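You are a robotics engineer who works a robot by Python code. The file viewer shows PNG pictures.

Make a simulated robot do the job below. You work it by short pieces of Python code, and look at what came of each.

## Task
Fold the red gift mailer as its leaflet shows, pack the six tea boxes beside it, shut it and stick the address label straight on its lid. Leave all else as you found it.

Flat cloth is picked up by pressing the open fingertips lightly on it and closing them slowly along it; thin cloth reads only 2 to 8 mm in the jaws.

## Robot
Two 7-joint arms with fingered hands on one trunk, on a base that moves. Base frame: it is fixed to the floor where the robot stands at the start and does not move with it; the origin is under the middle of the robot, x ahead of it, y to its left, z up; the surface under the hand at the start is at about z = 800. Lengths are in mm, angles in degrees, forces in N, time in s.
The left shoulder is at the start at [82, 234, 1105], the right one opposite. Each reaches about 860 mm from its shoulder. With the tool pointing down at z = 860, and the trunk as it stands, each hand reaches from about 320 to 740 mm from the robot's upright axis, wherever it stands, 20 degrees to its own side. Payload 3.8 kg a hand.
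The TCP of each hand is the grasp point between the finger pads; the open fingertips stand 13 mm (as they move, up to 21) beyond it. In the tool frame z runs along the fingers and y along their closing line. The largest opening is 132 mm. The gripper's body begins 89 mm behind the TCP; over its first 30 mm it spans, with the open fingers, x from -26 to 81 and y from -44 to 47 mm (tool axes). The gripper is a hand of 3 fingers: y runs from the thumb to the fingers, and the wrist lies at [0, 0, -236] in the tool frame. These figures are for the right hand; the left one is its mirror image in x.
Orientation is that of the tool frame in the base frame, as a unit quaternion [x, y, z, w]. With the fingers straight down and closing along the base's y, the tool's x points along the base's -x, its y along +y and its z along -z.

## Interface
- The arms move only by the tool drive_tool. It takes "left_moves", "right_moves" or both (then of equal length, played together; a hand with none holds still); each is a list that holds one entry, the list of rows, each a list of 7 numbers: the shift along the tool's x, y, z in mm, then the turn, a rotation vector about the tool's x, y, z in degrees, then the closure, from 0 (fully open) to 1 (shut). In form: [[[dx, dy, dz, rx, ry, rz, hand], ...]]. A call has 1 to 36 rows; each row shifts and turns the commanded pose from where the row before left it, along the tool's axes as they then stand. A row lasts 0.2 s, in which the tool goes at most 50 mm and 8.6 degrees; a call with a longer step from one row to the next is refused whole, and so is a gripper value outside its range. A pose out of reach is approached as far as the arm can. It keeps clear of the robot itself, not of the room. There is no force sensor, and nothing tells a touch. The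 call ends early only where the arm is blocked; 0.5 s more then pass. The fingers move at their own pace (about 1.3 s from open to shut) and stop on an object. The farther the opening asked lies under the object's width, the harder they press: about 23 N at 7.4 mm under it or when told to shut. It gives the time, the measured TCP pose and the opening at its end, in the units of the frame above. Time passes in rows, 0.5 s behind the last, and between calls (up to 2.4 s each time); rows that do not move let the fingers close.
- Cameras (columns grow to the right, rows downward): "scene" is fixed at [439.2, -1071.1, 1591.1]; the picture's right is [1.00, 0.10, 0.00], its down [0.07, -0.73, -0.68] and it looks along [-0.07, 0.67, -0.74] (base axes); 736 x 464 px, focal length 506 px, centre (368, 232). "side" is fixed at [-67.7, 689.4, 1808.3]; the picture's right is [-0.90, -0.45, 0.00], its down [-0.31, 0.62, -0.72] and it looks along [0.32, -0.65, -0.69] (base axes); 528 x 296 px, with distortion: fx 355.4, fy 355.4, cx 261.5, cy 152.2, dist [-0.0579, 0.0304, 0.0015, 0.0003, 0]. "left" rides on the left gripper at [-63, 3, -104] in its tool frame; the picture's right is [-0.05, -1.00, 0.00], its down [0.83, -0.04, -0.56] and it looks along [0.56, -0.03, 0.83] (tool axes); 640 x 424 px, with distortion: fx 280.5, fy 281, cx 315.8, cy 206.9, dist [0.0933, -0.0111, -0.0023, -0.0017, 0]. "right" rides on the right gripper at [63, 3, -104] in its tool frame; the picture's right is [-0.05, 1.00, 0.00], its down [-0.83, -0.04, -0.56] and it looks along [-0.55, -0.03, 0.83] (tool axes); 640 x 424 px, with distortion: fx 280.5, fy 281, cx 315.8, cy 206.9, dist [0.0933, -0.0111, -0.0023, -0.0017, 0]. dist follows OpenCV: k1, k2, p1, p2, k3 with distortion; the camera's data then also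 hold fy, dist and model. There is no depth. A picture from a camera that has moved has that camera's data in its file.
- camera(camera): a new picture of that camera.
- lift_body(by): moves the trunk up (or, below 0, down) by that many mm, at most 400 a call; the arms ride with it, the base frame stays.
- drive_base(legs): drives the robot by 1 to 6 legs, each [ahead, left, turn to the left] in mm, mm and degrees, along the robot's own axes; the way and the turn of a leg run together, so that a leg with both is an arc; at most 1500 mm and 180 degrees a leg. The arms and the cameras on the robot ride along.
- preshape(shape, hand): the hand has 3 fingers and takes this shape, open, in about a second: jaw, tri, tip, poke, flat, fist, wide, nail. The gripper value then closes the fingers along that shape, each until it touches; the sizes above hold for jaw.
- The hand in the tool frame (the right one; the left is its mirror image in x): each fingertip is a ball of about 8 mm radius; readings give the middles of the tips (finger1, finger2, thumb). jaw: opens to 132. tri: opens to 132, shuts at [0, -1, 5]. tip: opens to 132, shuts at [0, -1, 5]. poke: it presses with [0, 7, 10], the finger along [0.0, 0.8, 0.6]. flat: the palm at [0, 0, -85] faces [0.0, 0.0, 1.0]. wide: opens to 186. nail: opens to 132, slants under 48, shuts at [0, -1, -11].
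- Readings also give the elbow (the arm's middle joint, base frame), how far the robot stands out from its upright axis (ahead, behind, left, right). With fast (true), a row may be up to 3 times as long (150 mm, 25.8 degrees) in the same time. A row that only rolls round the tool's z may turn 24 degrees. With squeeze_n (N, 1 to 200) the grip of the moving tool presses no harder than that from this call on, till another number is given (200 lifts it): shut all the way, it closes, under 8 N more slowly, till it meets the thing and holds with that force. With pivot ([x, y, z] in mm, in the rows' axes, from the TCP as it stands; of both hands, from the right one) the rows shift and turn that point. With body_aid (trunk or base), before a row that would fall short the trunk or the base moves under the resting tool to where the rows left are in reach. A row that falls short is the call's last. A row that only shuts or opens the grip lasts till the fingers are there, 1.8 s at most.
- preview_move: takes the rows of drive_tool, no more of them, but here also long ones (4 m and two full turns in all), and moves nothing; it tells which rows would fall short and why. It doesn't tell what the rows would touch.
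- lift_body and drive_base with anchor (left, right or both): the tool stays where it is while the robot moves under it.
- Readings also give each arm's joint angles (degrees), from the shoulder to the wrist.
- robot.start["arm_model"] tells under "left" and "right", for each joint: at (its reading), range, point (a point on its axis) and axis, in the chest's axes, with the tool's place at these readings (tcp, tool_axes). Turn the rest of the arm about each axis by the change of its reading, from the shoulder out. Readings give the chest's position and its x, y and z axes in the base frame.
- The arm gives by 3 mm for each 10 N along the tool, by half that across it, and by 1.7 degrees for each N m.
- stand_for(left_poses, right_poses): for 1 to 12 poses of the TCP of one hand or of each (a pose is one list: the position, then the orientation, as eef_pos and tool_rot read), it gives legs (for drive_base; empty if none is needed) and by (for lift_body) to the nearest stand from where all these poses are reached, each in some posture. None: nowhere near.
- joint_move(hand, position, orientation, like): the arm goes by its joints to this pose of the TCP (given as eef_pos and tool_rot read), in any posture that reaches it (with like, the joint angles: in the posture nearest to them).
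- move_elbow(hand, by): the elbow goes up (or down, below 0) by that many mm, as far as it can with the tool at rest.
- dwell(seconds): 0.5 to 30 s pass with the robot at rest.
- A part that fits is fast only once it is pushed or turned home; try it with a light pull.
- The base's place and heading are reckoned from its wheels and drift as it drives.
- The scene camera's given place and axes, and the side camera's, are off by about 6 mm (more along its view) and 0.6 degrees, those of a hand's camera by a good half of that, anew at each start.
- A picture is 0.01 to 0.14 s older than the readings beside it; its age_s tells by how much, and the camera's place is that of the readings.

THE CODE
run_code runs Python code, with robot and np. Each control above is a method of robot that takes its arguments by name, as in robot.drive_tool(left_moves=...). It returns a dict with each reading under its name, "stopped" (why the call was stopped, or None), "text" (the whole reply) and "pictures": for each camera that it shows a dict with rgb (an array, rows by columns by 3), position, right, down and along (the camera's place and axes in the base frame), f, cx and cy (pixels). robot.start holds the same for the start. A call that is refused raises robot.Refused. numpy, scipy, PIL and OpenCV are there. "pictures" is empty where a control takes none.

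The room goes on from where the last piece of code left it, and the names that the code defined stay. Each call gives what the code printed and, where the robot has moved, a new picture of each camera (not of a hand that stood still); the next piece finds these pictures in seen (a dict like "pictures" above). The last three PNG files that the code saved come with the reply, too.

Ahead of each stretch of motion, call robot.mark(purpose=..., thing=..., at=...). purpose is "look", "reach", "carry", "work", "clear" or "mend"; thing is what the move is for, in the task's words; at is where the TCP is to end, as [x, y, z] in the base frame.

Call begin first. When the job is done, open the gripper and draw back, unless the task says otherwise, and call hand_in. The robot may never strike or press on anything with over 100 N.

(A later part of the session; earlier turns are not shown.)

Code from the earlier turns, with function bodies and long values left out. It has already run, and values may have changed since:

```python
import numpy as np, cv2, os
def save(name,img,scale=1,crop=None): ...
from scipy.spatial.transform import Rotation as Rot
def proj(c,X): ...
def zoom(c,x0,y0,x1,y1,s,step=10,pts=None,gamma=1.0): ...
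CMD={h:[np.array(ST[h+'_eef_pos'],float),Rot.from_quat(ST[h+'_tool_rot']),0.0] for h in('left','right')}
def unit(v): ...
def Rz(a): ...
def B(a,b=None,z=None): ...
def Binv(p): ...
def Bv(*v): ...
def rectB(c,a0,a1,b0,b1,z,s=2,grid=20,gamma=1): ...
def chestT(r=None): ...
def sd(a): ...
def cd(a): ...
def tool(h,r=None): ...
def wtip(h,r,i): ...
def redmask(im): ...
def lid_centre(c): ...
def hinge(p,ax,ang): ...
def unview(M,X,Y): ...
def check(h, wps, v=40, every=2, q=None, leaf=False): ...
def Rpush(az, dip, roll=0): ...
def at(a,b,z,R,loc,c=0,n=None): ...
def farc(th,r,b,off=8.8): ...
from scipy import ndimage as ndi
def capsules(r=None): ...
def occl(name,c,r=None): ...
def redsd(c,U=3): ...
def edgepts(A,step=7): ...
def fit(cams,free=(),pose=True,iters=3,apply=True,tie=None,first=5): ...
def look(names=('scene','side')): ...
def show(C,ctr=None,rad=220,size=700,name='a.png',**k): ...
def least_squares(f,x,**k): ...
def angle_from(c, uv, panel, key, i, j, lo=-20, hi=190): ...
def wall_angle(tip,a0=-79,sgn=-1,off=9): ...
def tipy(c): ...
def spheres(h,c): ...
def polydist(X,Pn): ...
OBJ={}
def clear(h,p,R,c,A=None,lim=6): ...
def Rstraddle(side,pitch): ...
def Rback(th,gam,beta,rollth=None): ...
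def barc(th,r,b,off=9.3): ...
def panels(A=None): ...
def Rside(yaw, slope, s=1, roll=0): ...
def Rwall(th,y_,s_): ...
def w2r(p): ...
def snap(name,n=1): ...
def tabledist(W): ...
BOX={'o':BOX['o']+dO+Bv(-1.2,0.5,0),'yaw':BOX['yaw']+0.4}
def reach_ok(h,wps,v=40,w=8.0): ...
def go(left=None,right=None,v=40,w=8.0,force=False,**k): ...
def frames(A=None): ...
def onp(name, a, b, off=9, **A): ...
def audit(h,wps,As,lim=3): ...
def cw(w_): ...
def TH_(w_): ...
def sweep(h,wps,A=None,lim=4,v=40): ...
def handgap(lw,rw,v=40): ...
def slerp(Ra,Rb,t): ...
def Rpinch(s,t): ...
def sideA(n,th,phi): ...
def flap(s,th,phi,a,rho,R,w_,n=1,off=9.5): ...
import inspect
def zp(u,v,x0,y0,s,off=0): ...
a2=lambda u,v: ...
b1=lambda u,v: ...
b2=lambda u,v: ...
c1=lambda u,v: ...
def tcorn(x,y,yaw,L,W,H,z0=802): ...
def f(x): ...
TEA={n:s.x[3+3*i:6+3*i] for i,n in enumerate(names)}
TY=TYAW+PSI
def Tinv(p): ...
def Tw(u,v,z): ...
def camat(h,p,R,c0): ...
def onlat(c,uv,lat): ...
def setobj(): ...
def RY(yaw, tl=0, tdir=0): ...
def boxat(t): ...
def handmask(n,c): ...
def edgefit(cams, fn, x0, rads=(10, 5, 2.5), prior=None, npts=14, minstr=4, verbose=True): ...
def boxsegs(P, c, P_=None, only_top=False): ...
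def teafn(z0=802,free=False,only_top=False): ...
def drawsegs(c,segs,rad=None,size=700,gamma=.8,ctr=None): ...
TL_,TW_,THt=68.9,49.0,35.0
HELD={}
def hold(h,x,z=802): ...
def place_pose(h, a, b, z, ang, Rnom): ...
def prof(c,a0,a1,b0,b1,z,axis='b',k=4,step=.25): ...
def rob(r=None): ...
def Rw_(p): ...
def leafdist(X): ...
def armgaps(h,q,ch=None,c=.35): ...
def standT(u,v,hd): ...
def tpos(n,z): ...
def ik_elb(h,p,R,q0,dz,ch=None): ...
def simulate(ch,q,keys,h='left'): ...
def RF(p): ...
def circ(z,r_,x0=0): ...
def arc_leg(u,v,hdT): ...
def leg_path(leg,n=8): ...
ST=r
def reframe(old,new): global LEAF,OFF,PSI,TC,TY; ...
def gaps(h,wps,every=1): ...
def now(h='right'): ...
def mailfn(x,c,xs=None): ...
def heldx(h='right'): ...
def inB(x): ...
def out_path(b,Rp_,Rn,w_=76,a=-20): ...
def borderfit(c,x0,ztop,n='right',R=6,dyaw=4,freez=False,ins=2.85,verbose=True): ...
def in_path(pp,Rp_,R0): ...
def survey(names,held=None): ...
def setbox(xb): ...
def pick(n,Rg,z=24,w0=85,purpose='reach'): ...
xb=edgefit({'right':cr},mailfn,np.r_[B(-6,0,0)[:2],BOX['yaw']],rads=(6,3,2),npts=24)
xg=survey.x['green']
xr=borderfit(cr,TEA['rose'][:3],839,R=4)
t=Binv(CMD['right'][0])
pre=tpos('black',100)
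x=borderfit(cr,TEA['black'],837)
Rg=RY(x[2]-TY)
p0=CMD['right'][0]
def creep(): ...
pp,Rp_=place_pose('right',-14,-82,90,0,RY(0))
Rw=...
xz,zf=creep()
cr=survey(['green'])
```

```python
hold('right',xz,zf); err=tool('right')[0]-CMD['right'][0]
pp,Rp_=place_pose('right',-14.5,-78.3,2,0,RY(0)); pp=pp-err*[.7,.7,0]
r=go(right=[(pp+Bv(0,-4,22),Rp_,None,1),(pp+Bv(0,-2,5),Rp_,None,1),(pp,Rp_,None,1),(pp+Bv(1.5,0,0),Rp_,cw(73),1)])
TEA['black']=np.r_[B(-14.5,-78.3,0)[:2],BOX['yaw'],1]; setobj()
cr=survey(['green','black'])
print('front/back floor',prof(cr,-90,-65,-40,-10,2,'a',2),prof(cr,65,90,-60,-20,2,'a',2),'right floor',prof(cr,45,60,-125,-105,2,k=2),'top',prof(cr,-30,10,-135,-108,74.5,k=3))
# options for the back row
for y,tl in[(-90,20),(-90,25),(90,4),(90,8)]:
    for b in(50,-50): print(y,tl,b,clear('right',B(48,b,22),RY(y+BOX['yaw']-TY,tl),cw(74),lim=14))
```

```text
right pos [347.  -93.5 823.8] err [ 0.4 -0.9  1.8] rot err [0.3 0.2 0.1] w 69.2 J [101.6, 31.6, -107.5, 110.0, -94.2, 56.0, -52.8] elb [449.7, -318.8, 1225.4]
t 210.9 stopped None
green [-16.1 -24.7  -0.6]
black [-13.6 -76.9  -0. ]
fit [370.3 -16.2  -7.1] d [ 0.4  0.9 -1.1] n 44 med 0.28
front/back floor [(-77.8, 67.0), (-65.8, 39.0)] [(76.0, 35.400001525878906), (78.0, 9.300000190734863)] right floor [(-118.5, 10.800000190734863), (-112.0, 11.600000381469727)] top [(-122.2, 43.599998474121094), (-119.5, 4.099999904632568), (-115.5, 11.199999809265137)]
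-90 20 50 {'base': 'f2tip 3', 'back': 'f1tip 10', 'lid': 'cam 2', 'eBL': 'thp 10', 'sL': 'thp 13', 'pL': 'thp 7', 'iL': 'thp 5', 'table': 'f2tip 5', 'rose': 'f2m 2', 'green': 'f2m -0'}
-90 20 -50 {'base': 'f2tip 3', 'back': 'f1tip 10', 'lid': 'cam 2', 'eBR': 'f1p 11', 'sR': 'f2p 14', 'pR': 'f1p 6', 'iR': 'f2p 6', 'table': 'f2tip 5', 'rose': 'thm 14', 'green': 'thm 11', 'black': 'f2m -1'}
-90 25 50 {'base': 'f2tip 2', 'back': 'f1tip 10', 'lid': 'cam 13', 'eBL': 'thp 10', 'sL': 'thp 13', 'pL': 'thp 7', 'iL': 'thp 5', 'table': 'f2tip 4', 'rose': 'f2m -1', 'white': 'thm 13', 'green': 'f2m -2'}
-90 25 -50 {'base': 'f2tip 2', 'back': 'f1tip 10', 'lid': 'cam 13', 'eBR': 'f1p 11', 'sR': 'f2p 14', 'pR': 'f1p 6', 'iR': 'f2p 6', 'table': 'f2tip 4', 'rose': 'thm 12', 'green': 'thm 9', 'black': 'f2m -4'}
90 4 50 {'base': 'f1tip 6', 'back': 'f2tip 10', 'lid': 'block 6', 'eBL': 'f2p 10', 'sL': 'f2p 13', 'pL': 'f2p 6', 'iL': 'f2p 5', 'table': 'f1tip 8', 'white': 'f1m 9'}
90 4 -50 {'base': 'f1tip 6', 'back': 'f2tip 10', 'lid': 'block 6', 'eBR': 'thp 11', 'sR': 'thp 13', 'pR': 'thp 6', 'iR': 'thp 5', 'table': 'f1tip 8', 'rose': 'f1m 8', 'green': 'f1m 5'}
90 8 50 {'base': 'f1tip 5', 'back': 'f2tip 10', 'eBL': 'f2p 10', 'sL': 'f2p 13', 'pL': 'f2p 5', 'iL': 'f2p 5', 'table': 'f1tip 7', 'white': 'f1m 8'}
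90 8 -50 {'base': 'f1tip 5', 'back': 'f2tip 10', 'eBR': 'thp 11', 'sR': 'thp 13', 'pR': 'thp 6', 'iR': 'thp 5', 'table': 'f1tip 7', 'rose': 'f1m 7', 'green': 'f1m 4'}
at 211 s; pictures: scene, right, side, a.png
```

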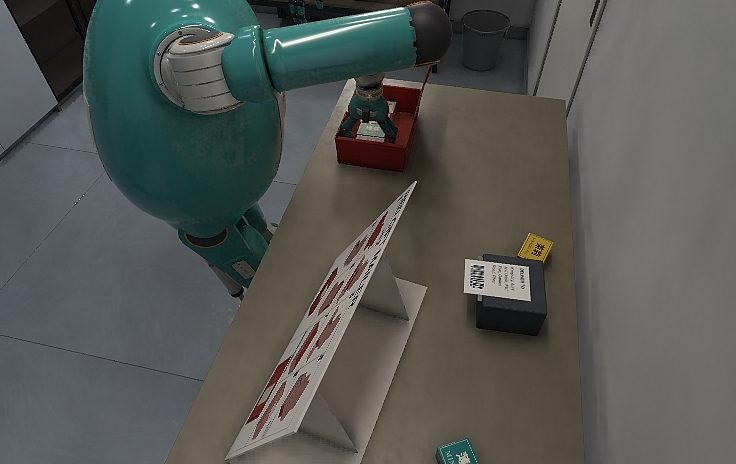

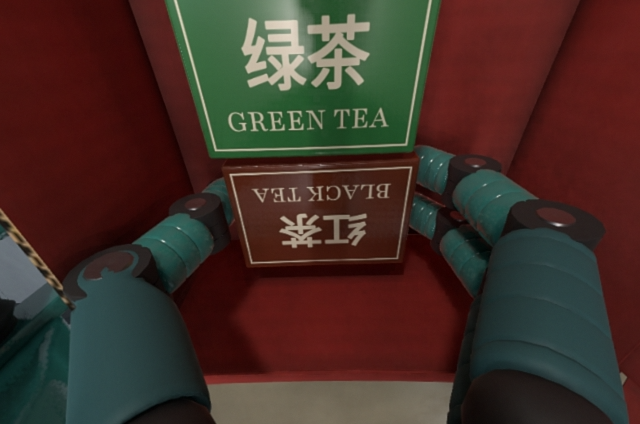

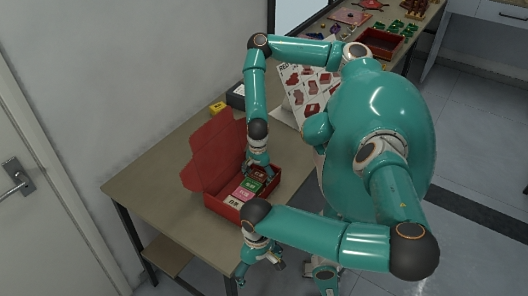

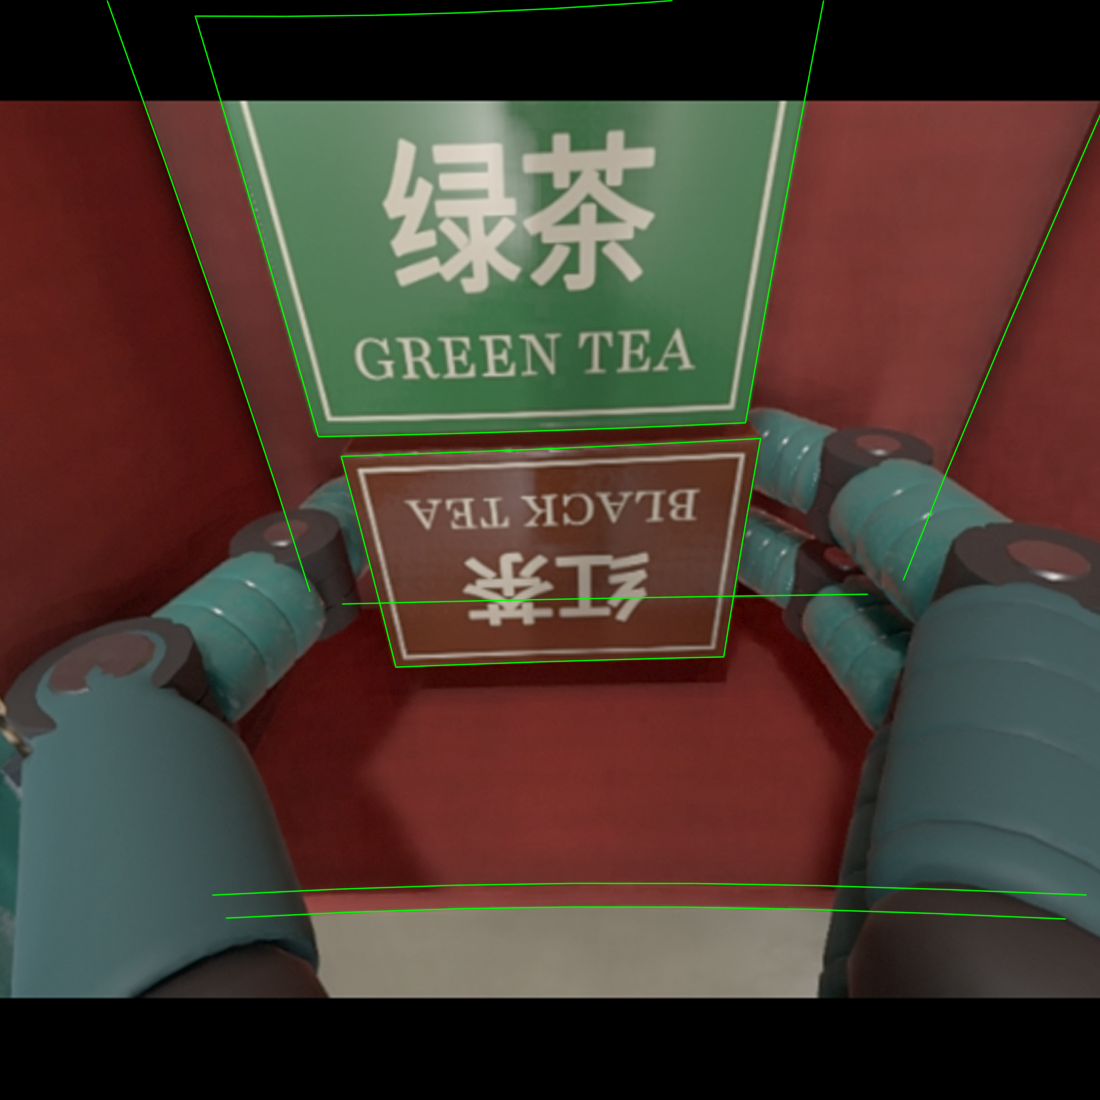

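```python
xb=survey.xb.copy(); xb[2]=BOX['yaw']-0.6; xb[:2]=(BOX['o']+Bv(-0.8,1,0))[:2]; g_,b_=survey.x['green'],survey.x['black']; setbox(xb); TEA['green']=np.r_[g_,1]; TEA['black']=np.r_[b_,1]; setobj()
print({n:inB(t) for n,t in TEA.items() if len(t)>3})
by=BOX['yaw']-TY; ch=chestT(); q0=np.array(ST['right_joint angles'])
yy=TEA['yellow'][2]-TY-180; ym=TEA['mint'][2]-TY
Ry_=RY(yy,22,yy+90); Rm_=RY(ym,22,ym+90); Rb=RY(by-90,22,by)
keys=[('start',CMD['right'][0],CMD['right'][1]),('up',B(-16,-85,105),CMD['right'][1]),('via',Tw(170,-480,115),RY(-15)),('via',Tw(235,-570,115),RY(-35,5)),('via',Tw(350,-585,110),RY(-70,12)),('yel',tpos('yellow',95)+Rz(TY).apply([-28,9,0]),Ry_),('yel',tpos('yellow',22),Ry_),('yel',tpos('yellow',70),Ry_),('via',Tw(370,-570,100),Ry_),('via',Tw(235,-560,110),Rb),('via',Tw(160,-490,118),Rb),('via',B(10,-100,118),Rb),('pl',B(40,48,112),Rb),('pl',B(52,48,22),Rb),('pl',B(30,40,105),Rb),('via',B(10,-100,112),Rb),('via',Tw(160,-490,112),Rb),('via',Tw(235,-560,110),Rb),('via',Tw(420,-620,125),Rb),('via',Tw(470,-850,125),RY(-75,22,15)),('mint',tpos('mint',100),Rm_),('mint',tpos('mint',22),Rm_)]
simulate(ch,q0,keys,'right')
print(clear('right',tpos('yellow',22),Ry_,cw(85),lim=20))
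```

```text
{'rose': array([-17.5,  26.3,  -0.8]), 'white': array([-19.5,  78.3,   0. ]), 'green': array([-15. , -25.9,  -0. ]), 'black': array([-11.9, -78.1,   0.6])}
start    [ 102   31 -107  110  -94   56  -53] e 0.0 q4 109 elb [ 272 -567  424] [151, 307, 50, 37]
up       [ 110   38 -102  116  -85   62  -55] e 0.0 q4 116 elb [ 272 -592  481] [164, 312, 64, 36]
via      [ 110   60 -108  134  -91   60  -42] e 0.0 q4 134 elb [ 285 -713  500] [153, 190, 88, 24]
via      [ 108   80 -114  139  -99   62  -36] e 0.0 q4 138 elb [ 259 -826  499] [111, 91, 131, 30]
via      [ 105   83 -114  123 -101   60  -17] e 0.0 q4 134 elb [ 255 -841  490] [80, 87, 147, 75]
yel      [  99   72 -113   92 -100   58    6] e 0.0 q4 114 elb [ 283 -789  462] [78, 102, 156, 128]
yel      [  90   65 -113   80 -101   50    3] e 0.0 q4 86 elb [ 295 -765  416] [49, 158, 185, 190]
yel      [  95   69 -112   84  -98   55    1] e 0.0 q4 83 elb [ 289 -778  443] [76, 166, 202, 207]
via      [ 103   73 -112  121 -111   69   34] e 0.0 q4 121 elb [ 277 -795  478] [73, 120, 104, 78]
via      [ 134   50 -147  144 -123   47   60] e 9.7 q4 143 elb [ 237 -668  592] [93, 87, 109, 45]
via      [ 157    7 -147  144 -134   20  110] e 9.8 q4 143 elb [  45 -478  635] [229, 124, 157, 45]
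via      [ 150    9 -137  123  -82   27   58] e 0.0 q4 133 elb [  75 -476  620] [294, 213, 152, 58]
pl       [ 134    5 -127   86  -65   48   29] e 0.0 q4 111 elb [ 120 -443  540] [283, 316, 121, 27]
pl       [ 124   -3 -133   79  -70   43   33] e 0.0 q4 82 elb [ 125 -420  472] [273, 406, 95, 3]
pl       [ 135    4 -127   89  -66   47   33] e 0.0 q4 88 elb [ 115 -442  542] [279, 405, 112, 20]
via      [ 148   10 -135  123  -85   30   61] e 0.0 q4 122 elb [  88 -477  613] [289, 267, 136, 42]
via      [ 154    7 -146  144 -133   23  109] e 0.5 q4 143 elb [  57 -478  629] [272, 157, 161, 64]
via      [ 134   50 -147  144 -123   47   60] e 9.7 q4 143 elb [ 237 -668  592] [173, 87, 145, 45]
via      [ 128   78 -147  118 -107   43    5] e 0.0 q4 141 elb [ 240 -818  549] [78, 68, 146, 62]
via      [ 129  116 -146   99  -88   44  -72] e 0.0 q4 116 elb [ 131 -977  463] [48, 38, 238, 216]
mint     [ 102  114 -147   65  -22   45 -158] e 0.1 q4 93 elb [ 128 -979  467] [50, 87, 362, 430]
mint     [  36  103  -96   61    1   40 -172] e 0.1 q4 63 elb [ 162 -969  425] [7, 79, 360, 571]
{'table': 'f2tip 5', 'yellow': 'f2m 6', 'disp': 'f1tip 3'}
at 211 s; pictures: none, as the robot has not moved
```

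```python
def RYt(y,tl): return RY(y,tl,y-90)   # wrist leans to the camera's side
TLT=5
keys=[('start',CMD['right'][0],CMD['right'][1]),('up',B(-16,-85,105),CMD['right'][1]),('via',Tw(170,-480,115),RY(-15)),('via',Tw(235,-570,115),RY(-35)),('via',Tw(350,-585,110),RY(-70)),('yel',tpos('yellow',95),RYt(yy,TLT)),('yel',tpos('yellow',19),RYt(yy,TLT)),('yel',tpos('yellow',70),RYt(yy+10,TLT)),('via',Tw(370,-570,90),RYt(-55,TLT)),('via',Tw(240,-565,105),RYt(-5,TLT)),('via',Tw(165,-485,114),RYt(30,TLT)),('via',B(10,-100,114),RYt(60,TLT)),('pl',B(45,46,112),RYt(90+by,TLT)),('pl',B(50,46,21),RYt(90+by,TLT)),('pl',B(45,40,105),RYt(90+by,TLT)),('via',B(10,-100,112),RYt(60,TLT)),('via',Tw(165,-485,112),RYt(35,TLT)),('via',Tw(240,-565,110),RYt(10,TLT)),('via',Tw(420,-620,125),RYt(-25,TLT)),('via',Tw(470,-850,125),RYt(-50,TLT)),('mint',tpos('mint',100),RYt(ym,TLT)),('mint',tpos('mint',19),RYt(ym,TLT))]
simulate(ch,q0,keys,'right')
for w_ in(85,79): print(clear('right',tpos('yellow',19),RYt(yy,TLT),cw(w_),lim=20))
```

```text
start    [ 102   31 -107  110  -94   56  -53] e 0.0 q4 109 elb [ 272 -567  424] [151, 307, 50, 37]
up       [ 110   38 -102  116  -85   62  -55] e 0.0 q4 116 elb [ 272 -592  481] [164, 312, 64, 36]
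via      [ 110   60 -108  134  -91   60  -42] e 0.0 q4 134 elb [ 285 -713  500] [153, 190, 88, 24]
via      [ 108   81 -113  135  -91   61  -44] e 0.0 q4 135 elb [ 257 -830  498] [106, 92, 126, 25]
via      [ 105   81 -114  113  -81   61  -34] e 0.0 q4 128 elb [ 259 -832  489] [88, 92, 147, 75]
yel      [  92   61 -107   50  -57   73  -41] e 0.0 q4 100 elb [ 299 -740  418] [88, 120, 198, 150]
yel      [  83   55 -107   42  -56   68  -45] e 0.0 q4 46 elb [ 301 -721  368] [38, 233, 242, 281]
yel      [  89   59 -106   47  -58   72  -52] e 0.0 q4 46 elb [ 301 -732  401] [71, 234, 265, 280]
via      [  99   74 -109  102  -76   65  -54] e 0.0 q4 101 elb [ 279 -799  466] [86, 132, 161, 108]
via      [ 104   76 -109  131  -90   66  -73] e 0.0 q4 131 elb [ 272 -805  483] [85, 108, 120, 24]
via      [ 107   57 -104  134  -91   68  -83] e 0.0 q4 134 elb [ 289 -696  487] [118, 145, 107, 22]
via      [ 108   40  -99  116  -87   69 -114] e 0.0 q4 125 elb [ 278 -605  475] [158, 236, 84, 25]
pl       [ 106   21  -94   80  -82   73 -161] e 0.0 q4 105 elb [ 238 -510  436] [174, 319, 58, 22]
pl       [  98   16  -99   74  -88   66 -162] e 0.0 q4 77 elb [ 232 -499  380] [180, 405, 15, 7]
pl       [ 105   22  -95   82  -83   72 -160] e 0.0 q4 81 elb [ 241 -514  434] [185, 405, 31, 14]
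via      [ 107   40  -99  116  -88   69 -114] e 0.0 q4 116 elb [ 279 -605  472] [165, 278, 61, 24]
via      [ 106   57 -103  134  -92   68  -88] e 0.0 q4 134 elb [ 291 -697  482] [146, 193, 92, 26]
via      [ 103   76 -107  132  -91   68  -86] e 0.0 q4 134 elb [ 271 -808  483] [105, 116, 112, 28]
via      [ 100   79 -107   95  -75   71  -95] e 0.0 q4 124 elb [ 267 -826  474] [91, 92, 138, 39]
via      [  92   96 -110   76  -68   72 -109] e 0.0 q4 93 elb [ 216 -909  467] [104, 104, 273, 226]
mint     [  74  100 -115   50  -47   68 -136] e 0.0 q4 72 elb [ 196 -937  443] [86, 154, 359, 432]
mint     [  60   90 -114   43  -35   61 -141] e 0.0 q4 47 elb [ 218 -922  393] [34, 160, 358, 567]
{'table': 'f1tip 5', 'yellow': 'f1m 6', 'disp': 'f1m 1'}
{'table': 'f1tip 5', 'yellow': 'f1m 4', 'disp': 'f1p 2'}
at 211 s; pictures: none, as the robot has not moved
```

```python
OBJ0=setobj
def setobj():
    OBJ0(); OBJ['wall']=(Tw(617+50,-700,300),TY,np.array([50,700,500.]))
setobj()
TY1=23
Ry_=RY(yy,TY1,yy+90); Rb=RY(by-90,TY1,by); gy=tpos('yellow',21.5)+Rz(TY+yy+90).apply([3,0,0])
keys=[('start',CMD['right'][0],CMD['right'][1]),('up',B(-16,-85,105),CMD['right'][1]),('via',Tw(170,-485,115),RY(-12)),('via',Tw(235,-570,115),RY(-30)),('via',Tw(350,-585,110),RY(-62,8)),('yel',gy+Ry_.apply([0,0,-75]),Ry_),('yel',gy,Ry_),('yel',gy+[0,0,45],Ry_),('via',Tw(370,-575,90),RY(-100,12)),('via',Tw(225,-575,105),RY(-95,0)),('via',Tw(140,-500,116),RY(-90,0)),('via',B(-15,-110,118),RY(-90,5)),('via',B(15,-20,118),RY(-90,16)),('pl',B(45,48,112),Rb),('pl',B(52.5,48,23),Rb),('pl',B(40,44,100),Rb),('via',B(0,-20,112),RY(-75,12)),('via',B(-15,-110,112),RY(-65,3)),('via',Tw(150,-500,112),RY(-60)),('via',Tw(230,-575,110),RY(-58)),('via',Tw(420,-620,125),RY(-58)),('via',Tw(470,-850,125),RYt(-58,TLT)),('mint',tpos('mint',100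),RYt(ym,TLT)),('mint',tpos('mint',19),RYt(ym,TLT))]
simulate(ch,q0,keys,'right')
print(clear('right',gy,Ry_,cw(80),lim=30)); print(clear('right',B(52.5,48,23),Rb,cw(73),lim=9))
```

```text
start    [ 102   31 -107  110  -94   56  -53] e 0.0 q4 109 elb [ 272 -567  424] [151, 307, 50, 37]
up       [ 110   38 -102  116  -85   62  -55] e 0.0 q4 116 elb [ 272 -592  481] [164, 312, 64, 36]
via      [ 110   61 -108  135  -91   60  -45] e 0.0 q4 135 elb [ 285 -718  500] [151, 187, 88, 25]
via      [ 108   81 -113  135  -91   61  -49] e 0.0 q4 136 elb [ 257 -830  498] [106, 95, 128, 29]
via      [ 106   82 -114  120  -94   59  -30] e 0.0 q4 130 elb [ 256 -838  491] [83, 90, 148, 72]
yel      [  99   71 -114   92 -102   57    7] e 0.0 q4 114 elb [ 284 -786  461] [78, 100, 161, 126]
yel      [  90   65 -114   80 -102   49    4] e 0.0 q4 86 elb [ 296 -763  417] [49, 158, 182, 189]
yel      [  95   68 -113   84 -100   54    2] e 0.0 q4 83 elb [ 290 -776  442] [74, 165, 199, 205]
via      [ 102   79 -113  118 -101   58   12] e 0.0 q4 117 elb [ 266 -825  477] [68, 103, 136, 104]
via      [ 104   81 -112  137  -94   61   19] e 0.0 q4 137 elb [ 259 -834  488] [77, 68, 134, 64]
via      [ 108   61 -105  141  -94   63   40] e 0.0 q4 141 elb [ 287 -720  492] [122, 106, 139, 55]
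via      [ 110   41 -100  123  -90   66   43] e 0.0 q4 133 elb [ 274 -605  489] [163, 206, 110, 45]
via      [ 113   25 -101  105  -92   71   42] e 0.0 q4 114 elb [ 238 -526  484] [195, 303, 106, 41]
pl       [ 113   15 -102   86  -93   73   35] e 0.0 q4 95 elb [ 205 -478  464] [222, 380, 103, 22]
pl       [ 105    9 -108   80 -100   68   37] e 0.0 q4 83 elb [ 200 -465  404] [217, 406, 61, 5]
pl       [ 113   14 -103   87  -94   73   37] e 0.0 q4 87 elb [ 205 -477  459] [223, 406, 78, 17]
via      [ 112   26 -100  105  -90   70   26] e 0.0 q4 104 elb [ 241 -528  477] [207, 346, 100, 38]
via      [ 109   41 -100  123  -89   65   16] e 0.0 q4 122 elb [ 278 -610  482] [170, 259, 100, 49]
via      [ 107   62 -105  140  -95   62    8] e 0.0 q4 139 elb [ 288 -725  489] [141, 149, 111, 42]
via      [ 105   82 -111  136  -93   62  -20] e 0.0 q4 139 elb [ 257 -837  489] [99, 73, 137, 35]
via      [ 101   83 -109   98  -75   65  -62] e 0.0 q4 128 elb [ 258 -842  478] [82, 77, 155, 79]
via      [  92   96 -111   75  -66   72 -102] e 0.0 q4 95 elb [ 217 -908  467] [103, 96, 279, 225]
mint     [  74  100 -115   50  -47   68 -136] e 0.0 q4 72 elb [ 196 -937  443] [86, 154, 359, 431]
mint     [  60   90 -114   43  -35   61 -141] e 0.0 q4 47 elb [ 218 -922  393] [34, 160, 358, 567]
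{'table': 'f2tip 4', 'yellow': 'f2m 4', 'disp': 'f1tip 5'}
{'base': 'f2tip 3', 'back': 'f1tip 5', 'lid': 'cam 4', 'pL': 'thp 9', 'iL': 'thp 7', 'table': 'f2tip 5', 'rose': 'f2m 5', 'green': 'f2m 2'}
at 211 s; pictures: none, as the robot has not moved
```

```python
t=Binv(CMD['right'][0]); R0=CMD['right'][1]
Rw=[(B(t[0],t[1],30),R0,cw(74),1),(B(t[0]+2,t[1],68),R0,cw(74),1),(B(t[0]+3,t[1]-6,103),R0,cw(74),1),(Tw(170,-485,114),RY(-12),cw(76),3),(Tw(235,-570,114),RY(-30),cw(78),3),(Tw(350,-585,110),RY(-62,8),cw(80),4),(gy+Ry_.apply([0,0,-80]),Ry_,cw(80),6)]
assert gaps('right',Rw)>15; sweep('right',Rw,lim=12)
robot.mark(purpose='reach',thing='yellow tea box',at=[float(v) for v in gy])
r=go(right=Rw); now()
cr=snap('right',3); x=borderfit(cr,TEA['yellow'],837); xz=borderfit(cr,x,837,R=1,dyaw=0,freez=True)
dispfn=lambda x,c,xs=None:boxsegs(tcorn(*x[:6]),c,None if xs is None else tcorn(*xs[:6]))
xd=np.r_[Tw(492,-734,0)[:2],TY+3,112,116,75]
save('a.png',drawsegs(cr,teafn()(x,cr)+dispfn(xd,cr),size=1100,rad=260,ctr=(380,212),gamma=.6))
```

```text
{'armleaf': (80, 14), 'handleaf': (90, 10), 'armlid': (52, 0), 'handlid': (25, 7)} end [ 100.   71. -114.   93. -101.   58.    7.] elb [ 283. -787.  464.]
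right 0 {'pR': 'f2p 12', 'iR': 'f2p 12', 'green': 'f1d 11', 'black': 'f1d 0'}
right pos [ 682.6 -380.8  897.6] err [-0.2  0.2  0.5] rot err [0. 0. 0.] w 79.1 J [100.2, 71.5, -114.4, 92.6, -101.1, 57.5, 6.9] elb [433.7, -539.6, 1268.0]
t 215.4 stopped None
gaps now {'armleaf': 87, 'handleaf': 155, 'armlid': 186, 'handlid': 189} elb [ 283. -789.  466.]
border [ 709.3 -395.6   63.8] d [ 1.1 -2.1  0.1] score 5.54
border [ 709.3 -395.6   63.8    0. ] d [0. 0. 0.] score 5.54
at 215 s; pictures: scene, right, side, a.png
```

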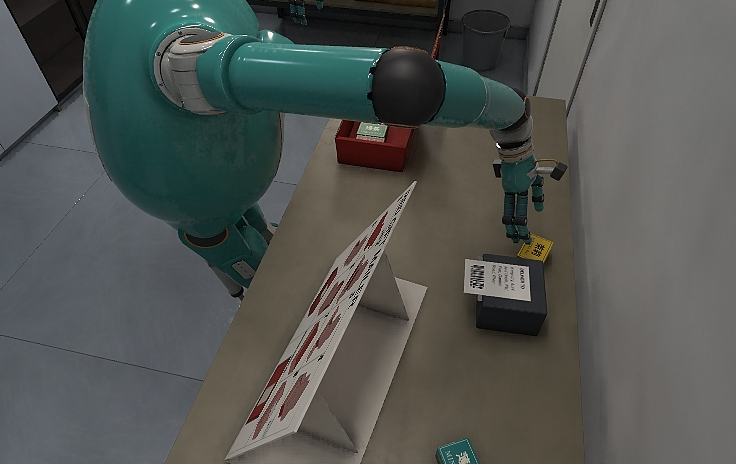

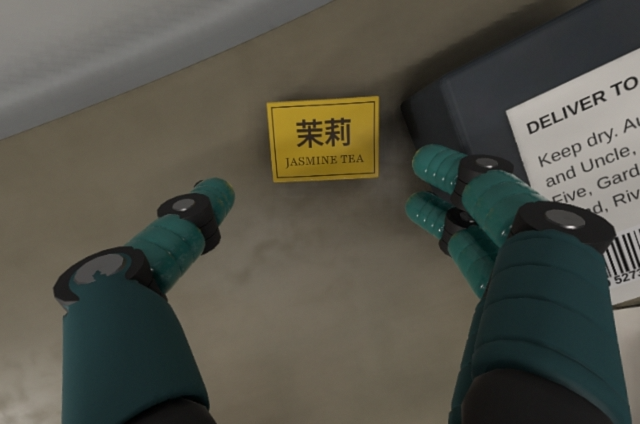

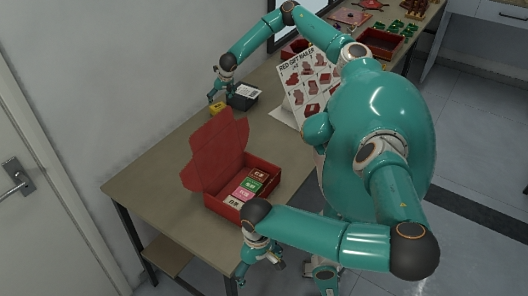

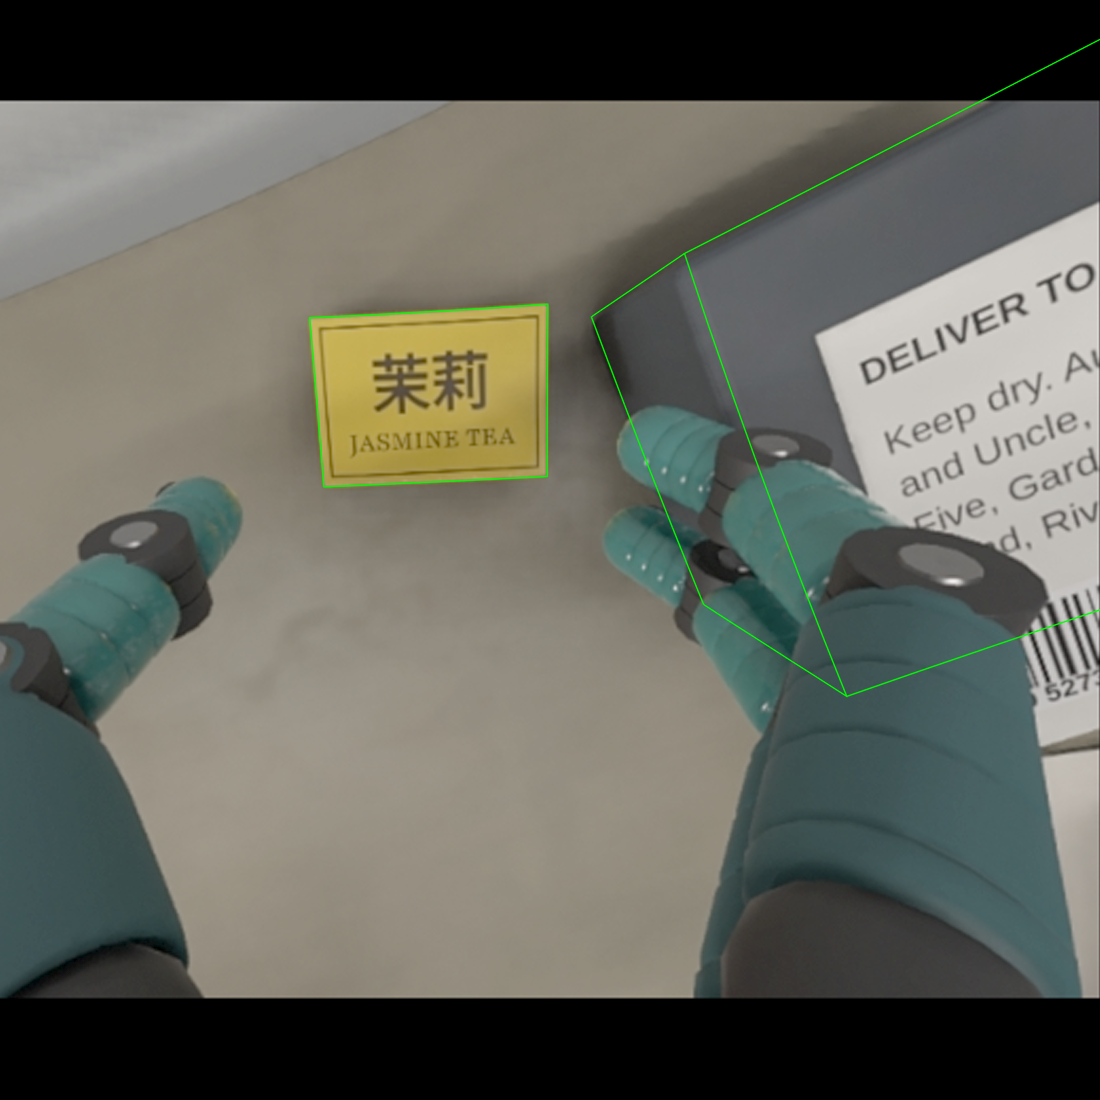

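```python
im=zoom(cr,160,120,480,260,4.5,gamma=.6)
for i in range(3):
    X=wtip('right',ST,i); d=unit(X-cr['position']); e1=unit(np.cross(d,[0,0,1])); e2=np.cross(d,e1)
    u=(proj(cr,np.array([X+8.3*(e1*cd(t)+e2*sd(t)) for t in range(0,361,15)]))-[160,120]+.5)*4.5
    cv2.polylines(im,[u.astype(np.int32)],False,(255,255,0),1,cv2.LINE_AA)
save('a.png',im)
TEA['yellow']=x; setobj(); yy=x[2]-TY-180; Ry_=RY(yy,TY1,yy+90); gy=tpos('yellow',21.5)+Rz(TY+yy+90).apply([3,0,0])+Ry_.apply([0,-1.5,0])
for k in(0,20,40): print(clear('right',gy+Ry_.apply([0,0,-k]),Ry_,cw(78),lim=15))
```

```text
{'table': 'f2tip 4', 'yellow': 'f2m 2', 'disp': 'f1tip 5'}
{'yellow': 'f2d 3', 'disp': 'f1tip 8'}
{'yellow': 'f2tip 10', 'disp': 'f1tip 11'}
at 215 s; pictures: a.png
```

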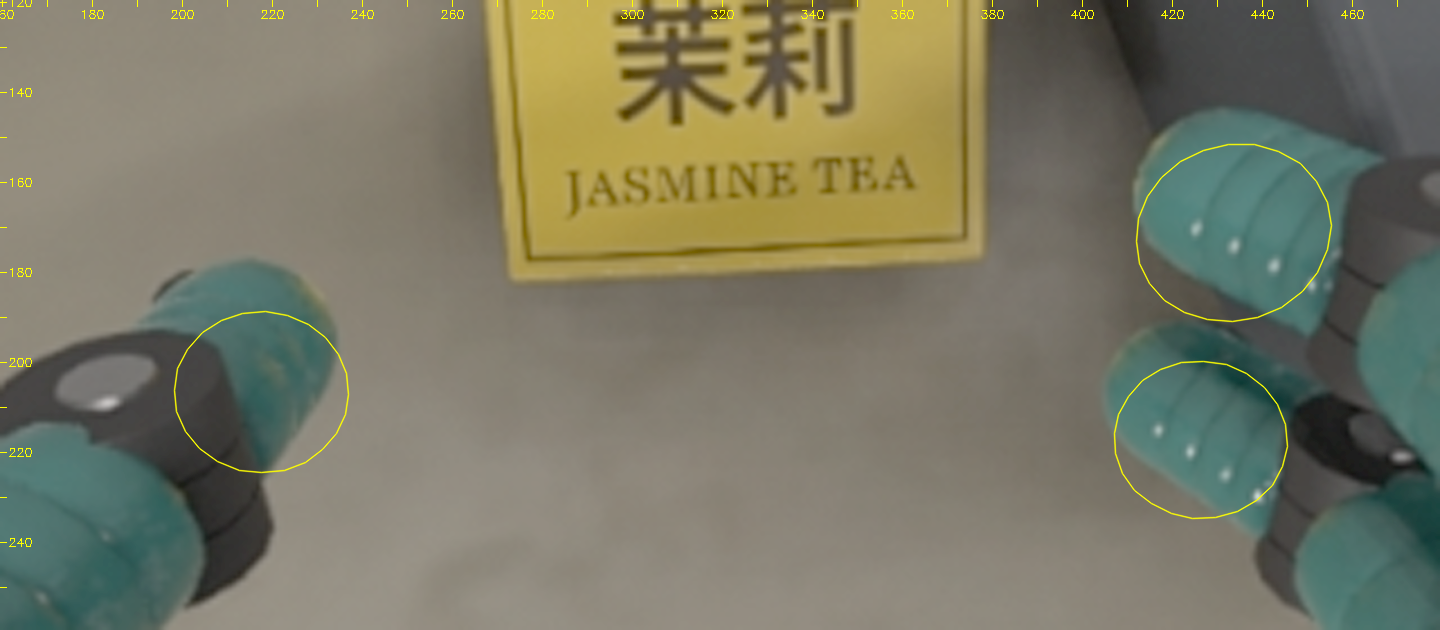

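```python
gy=gy+Ry_.apply([0,.5,0])+[0,0,.5]
Rw=[(gy+Ry_.apply([0,0,-42]),Ry_,cw(79),1),(gy+Ry_.apply([0,0,-14]),Ry_,cw(79),1),(gy,Ry_,cw(79),1),(gy,Ry_,cw(60),1),(gy,Ry_,1,1)]
r=go(right=Rw,squeeze_n=18); now(); c=snap('right',2); x=borderfit(c,TEA['yellow'][:3],837,R=4); hold('right',x); OBJ.pop('yellow'); print(HELD['right'][0])
robot.mark(purpose='carry',thing='yellow tea box',at=[float(v) for v in B(52,48,23)])
r=go(right=[(gy+Rz(TY).apply([-6,6,14]),Ry_,None,1),(gy+Rz(TY).apply([-30,16,42]),Ry_,None,1)])
creep()
```

```text
right pos [ 712.8 -396.3  824.2] err [ 0.4 -0.3  0.2] rot err [ 0.  0. -0.] w 63.2 J [90.2, 64.8, -113.7, 79.8, -101.7, 49.5, 3.6] elb [448.2, -516.1, 1218.5]
t 217.6 stopped None
gaps now {'armleaf': 49, 'handleaf': 166, 'armlid': 189, 'handlid': 198} elb [ 295. -764.  417.]
border [ 707.5 -393.8   65.7] d [-1.8  1.8  1.9] score 4.77
[-14.10617616   0.08862035  18.13107743]
right pos [ 684.9 -376.9  865.1] err [ 0.3 -0.5 -0.9] rot err [-0.1 -0.1 -0.1] w 62.9 J [96.6, 68.3, -114.8, 90.0, -103.1, 54.6, 9.2] elb [440.5, -524.9, 1250.1]
t 218.5 stopped None
crept -0.4 shift [ 2.1 -2.4  0. ] w 62.9
at 218 s; pictures: scene, right, side
```

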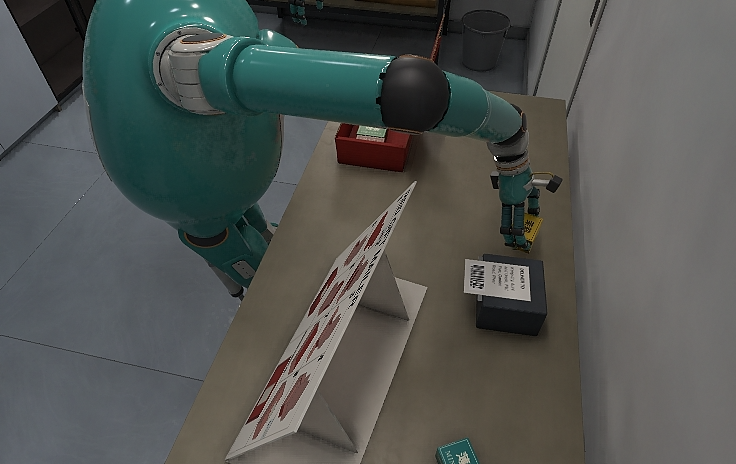

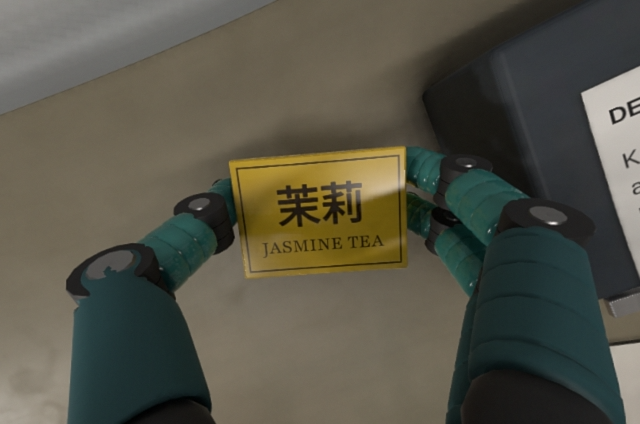

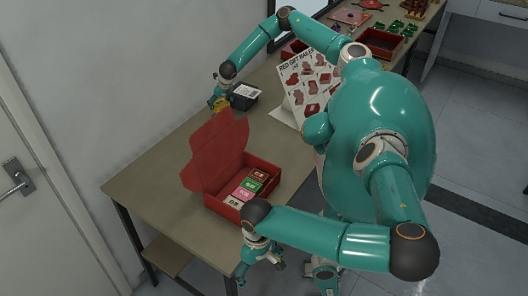

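```python
def held6(h='right',draw=True):
    c=snap(h,3); p,R=tool(h); o,Rr_=HELD[h]; Rb_=R*Rr_; top=p+R.apply(o)+Rb_.apply([0,0,THt])
    im=cv2.GaussianBlur(np.sqrt(c['rgb'].astype(np.float32)).mean(2)*16,(0,0),.6)
    hl,hw=TL_/2-2.85,TW_/2-2.85; t=np.linspace(-.85,.85,18); P=[];N=[]
    for s in(1,-1): P+=[np.c_[t*hl,s*hw+0*t,0*t],np.c_[s*hl+0*t,t*hw,0*t]]; N+=[np.tile([0,1.,0],(18,1)),np.tile([1.,0,0],(18,1))]
    P=np.vstack(P);N=np.vstack(N); y=np.zeros(6)
    W=lambda y,Q:top+y[:3]+(Rb_*Rot.from_rotvec(np.radians(y[3:]))).apply(Q)
    sm=lambda uv:ndi.map_coordinates(im,[uv[...,1],uv[...,0]],order=1,mode='nearest')
    sg=1 if sm(proj(c,W(y,P*.8))).mean()<165 and np.percentile(sm(proj(c,W(y,np.vstack([P*k for k in np.linspace(.1,.7,9)])))),97)-np.median(sm(proj(c,W(y,P*.85))))>25 else -1
    for rad in(2.4,1.6,.8):
        ks=np.arange(-rad,rad+.01,.1); f_=lambda d:sm(proj(c,W(y,(P[:,None]+(ks+d)[None,:,None]*N[:,None]).reshape(-1,3)))).reshape(len(P),-1)
        g=np.minimum(sg*(f_(0)-f_(1.2)),sg*(f_(0)-f_(-1.2))); k=g.argmax(1); ok=g.max(1)>4
        U=proj(c,W(y,P+ks[k][:,None]*N)); T=proj(c,W(y,P+ks[k][:,None]*N+np.cross(N,[0,0,1])))-U; Nn=np.c_[-T[:,1],T[:,0]]/np.linalg.norm(T,axis=1)[:,None]
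        s=least_squares(lambda y:((proj(c,W(y,P))-U)*Nn).sum(1)[ok],y,loss='cauchy',f_scale=.7); y=s.x
    Rn=Rb_*Rot.from_rotvec(np.radians(y[3:])); foot=top+y[:3]-Rn.apply([0,0,THt])
    print('held6 d',y.round(1),'n',ok.sum(),'med',np.median(np.abs(s.fun)).round(2),'sg',sg,'foot in tool',R.inv().apply(foot-p).round(1),'up in tool',R.inv().apply(Rn.apply([0,0,1])).round(3))
    if draw: save('a.png',drawsegs(c,boxsegs(foot+Rn.apply(tcorn(0,0,0,TL_,TW_,THt,0)),c)))
    return R.inv().apply(foot-p),R.inv()*Rn
Hn=held6(); print(HELD['right'][0],HELD['right'][1].apply([0,0,1]))
```

```text
held6 d [ 2.7  0.5  5.2 -1.3  4.3  0. ] n 35 med 0.32 sg 1 foot in tool [-9.2  1.1 14.5] up in tool [ 0.366 -0.074 -0.928]
[-14.10617616   0.08862035  18.13107743] [ 3.90498678e-01 -2.76259408e-04 -9.20603447e-01]
at 218 s; pictures: a.png
```

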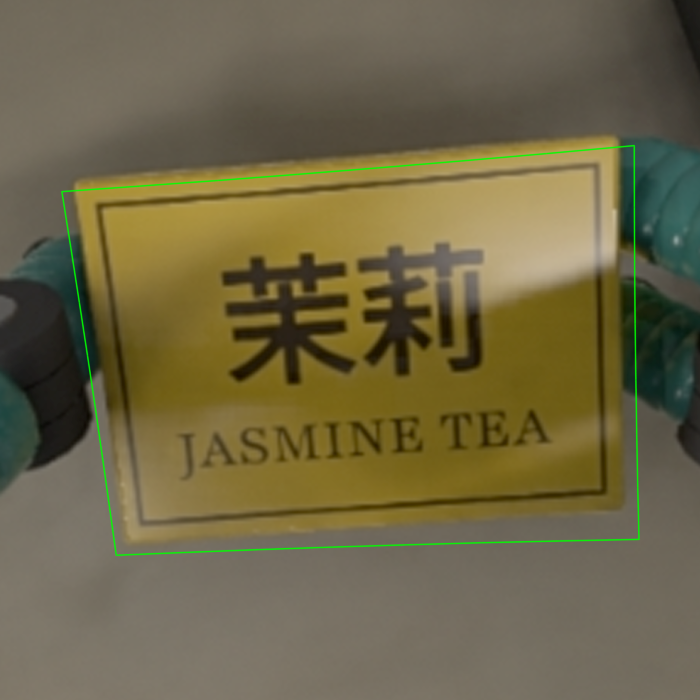

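```python
src=inspect.getsource(held6).replace("def held6(h='right',draw=True):","def held6(sg,h='right',draw=True):")
src='\n'.join(l for l in src.split('\n') if not l.strip().startswith('sg=1 if'))
exec(src,globals())
Hn=held6(-1)
```

```text
held6 d [ 3.1 -0.4  0.3  0.2 -0.1  0. ] n 71 med 0.19 sg -1 foot in tool [-11.4  -1.   19. ] up in tool [ 0.394  0.001 -0.919]
at 218 s; pictures: a.png
```

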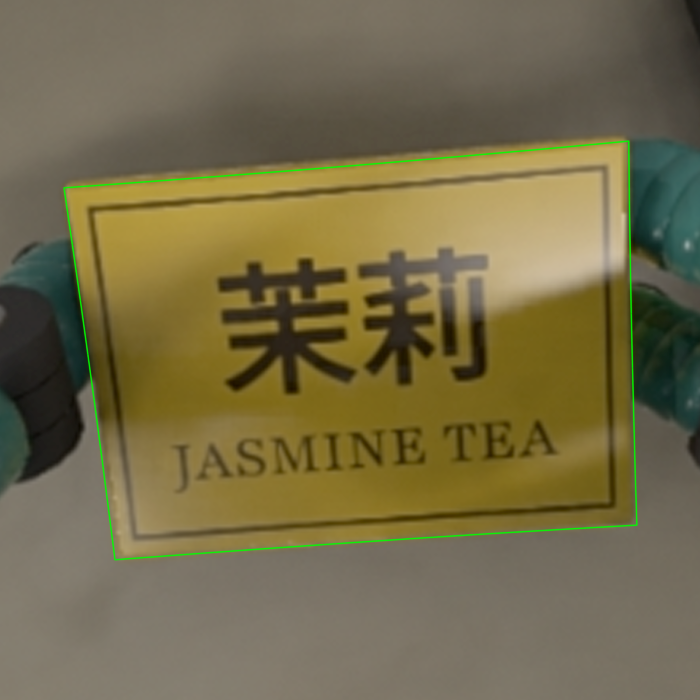

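```python
HELD['right']=Hn
by=BOX['yaw']-TY; Rb=RY(by-90,TY1,by)
pp,Rp_=place_pose('right',47,47,80,90,Rb)
Rw=[(Tw(370,-575,88),RY(-100,12),None,4),(Tw(230,-572,105),RY(-95,2),None,3),(Tw(160,-495,120),RY(-90,0),None,3),(B(-12,-110,124),RY(-90,5),None,3),(B(15,-20,120),RY(-90,16),None,2),(pp,Rp_,None,2)]
assert gaps('right',Rw)>12; sweep('right',Rw,lim=12)
r=go(right=Rw); now()
HELD['right']=held6(-1,draw=False)
cr=survey(['white','rose','green','black'])
```

```text
{'armleaf': (68, 2), 'handleaf': (88, 6), 'armlid': (96, 16), 'handlid': (15, 16)} end [ 113.   14. -104.   85.  -93.   72.   37.] elb [ 204. -476.  461.]
right pos [424.3  23.8 904.2] err [ 0.1 -0.1  0.3] rot err [ 0.2 -0.  -0.1] w 63.0 J [113.4, 14.2, -104.3, 85.9, -92.8, 72.0, 37.1] elb [395.3, -219.1, 1265.2]
t 222.5 stopped None
gaps now {'armleaf': 232, 'handleaf': 410, 'armlid': 97, 'handlid': 18} elb [ 206. -476.  463.]
held6 d [-0.8 -0.6 -0.4 -0.1  0.   0.1] n 58 med 0.19 sg -1 foot in tool [-12.1  -0.2  19.2] up in tool [ 0.392  0.    -0.92 ]
white [-22.8  79.7   0.4]
rose [-18.4  23.9  -0.6]
green [-15.7 -28.1  -0.2]
black [-16.7 -82.2  -3.9]
fit [370.8 -15.3  -7.1] d [ 1.5  0.7 -0.5] n 53 med 0.47
at 222 s; pictures: scene, right, side, a.png
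```

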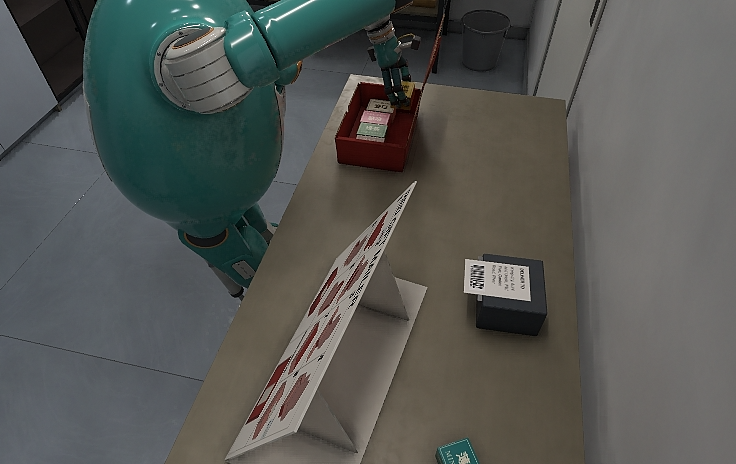

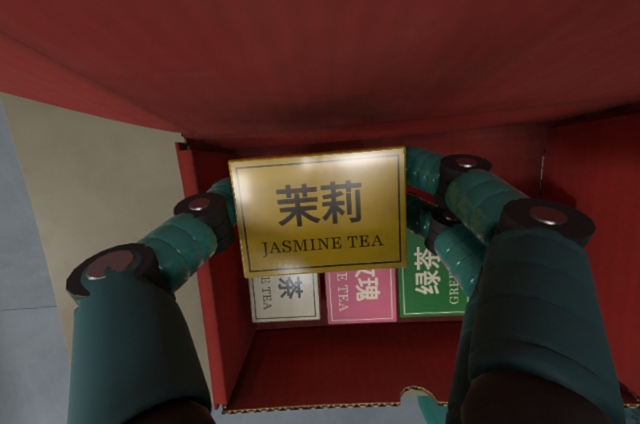

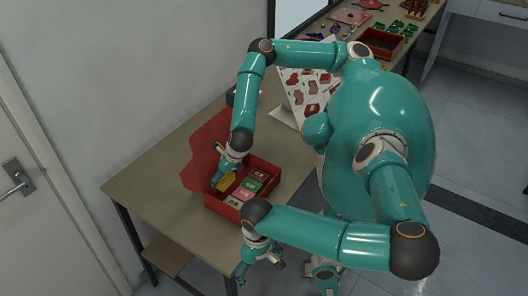

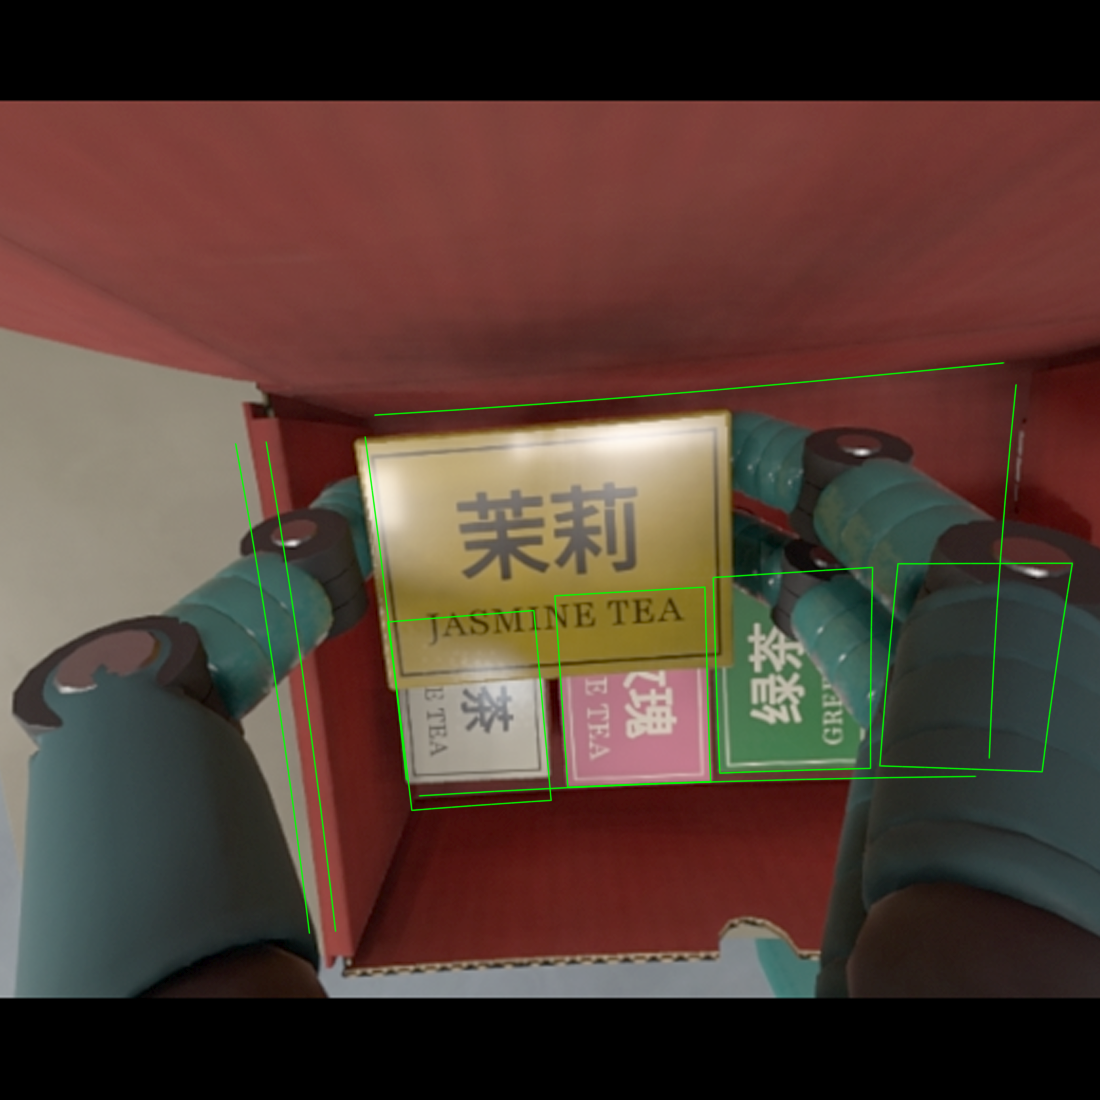

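```python
print('white front',prof(cr,-60,-40,65,90,37,'a',3),'rose',prof(cr,-60,-40,10,35,37,'a',3),'green',prof(cr,-60,-40,-40,-15,37,'a',3))
print('sides at z37',prof(cr,-42,-25,95,112,37,k=3),prof(cr,-42,-25,42,62,37,k=4),prof(cr,-42,-25,-12,6,37,k=4))
print('left top',prof(cr,-60,-20,105,130,74.5,k=3),prof(cr,62,74,105,130,74.5,k=3),'right floor',prof(cr,30,60,-125,-108,2,k=2))
print('back floor',prof(cr,68,90,0,60,2,'a',3),prof(cr,68,90,-90,-30,2,'a',3),'front floor',prof(cr,-90,-68,60,100,2,'a',3))
save('a.png',np.hstack([rectB(cr,-90,100,-130,130,37,3,20,.6),rectB(cr,-90,100,-130,130,2,3,20,.6)]))
```

```text
white front [(-53.5, 56.20000076293945), (-48.0, 91.5999984741211), (-45.8, 40.29999923706055)] rose [(-53.2, 106.0), (-51.0, 25.899999618530273), (-49.2, 26.700000762939453)] green [(-53.8, 52.29999923706055), (-48.0, 61.70000076293945), (-46.5, 63.29999923706055)]
sides at z37 [(100.8, 40.400001525878906), (102.2, 31.299999237060547), (104.5, 106.4000015258789)] [(49.0, 93.30000305175781), (54.2, 95.69999694824219), (57.0, 47.5), (58.5, 43.099998474121094)] [(-7.2, 55.400001525878906), (-5.5, 54.5), (-3.0, 51.400001525878906), (-1.0, 86.80000305175781)]
left top [(113.2, 37.70000076293945), (121.0, 51.79999923706055), (125.8, 23.700000762939453)] [(109.5, 1.7999999523162842), (112.5, 45.400001525878906), (120.2, 65.4000015258789)] right floor [(-118.0, 37.0), (-116.5, 36.5)]
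back floor [(70.0, 90.19999694824219), (79.2, 20.5), (89.0, 5.099999904632568)] [(78.0, 5.800000190734863), (79.5, 6.5), (88.8, 5.199999809265137)] front floor [(-78.5, 16.700000762939453), (-76.5, 53.400001525878906), (-70.0, 82.80000305175781)]
at 222 s; pictures: a.png
```

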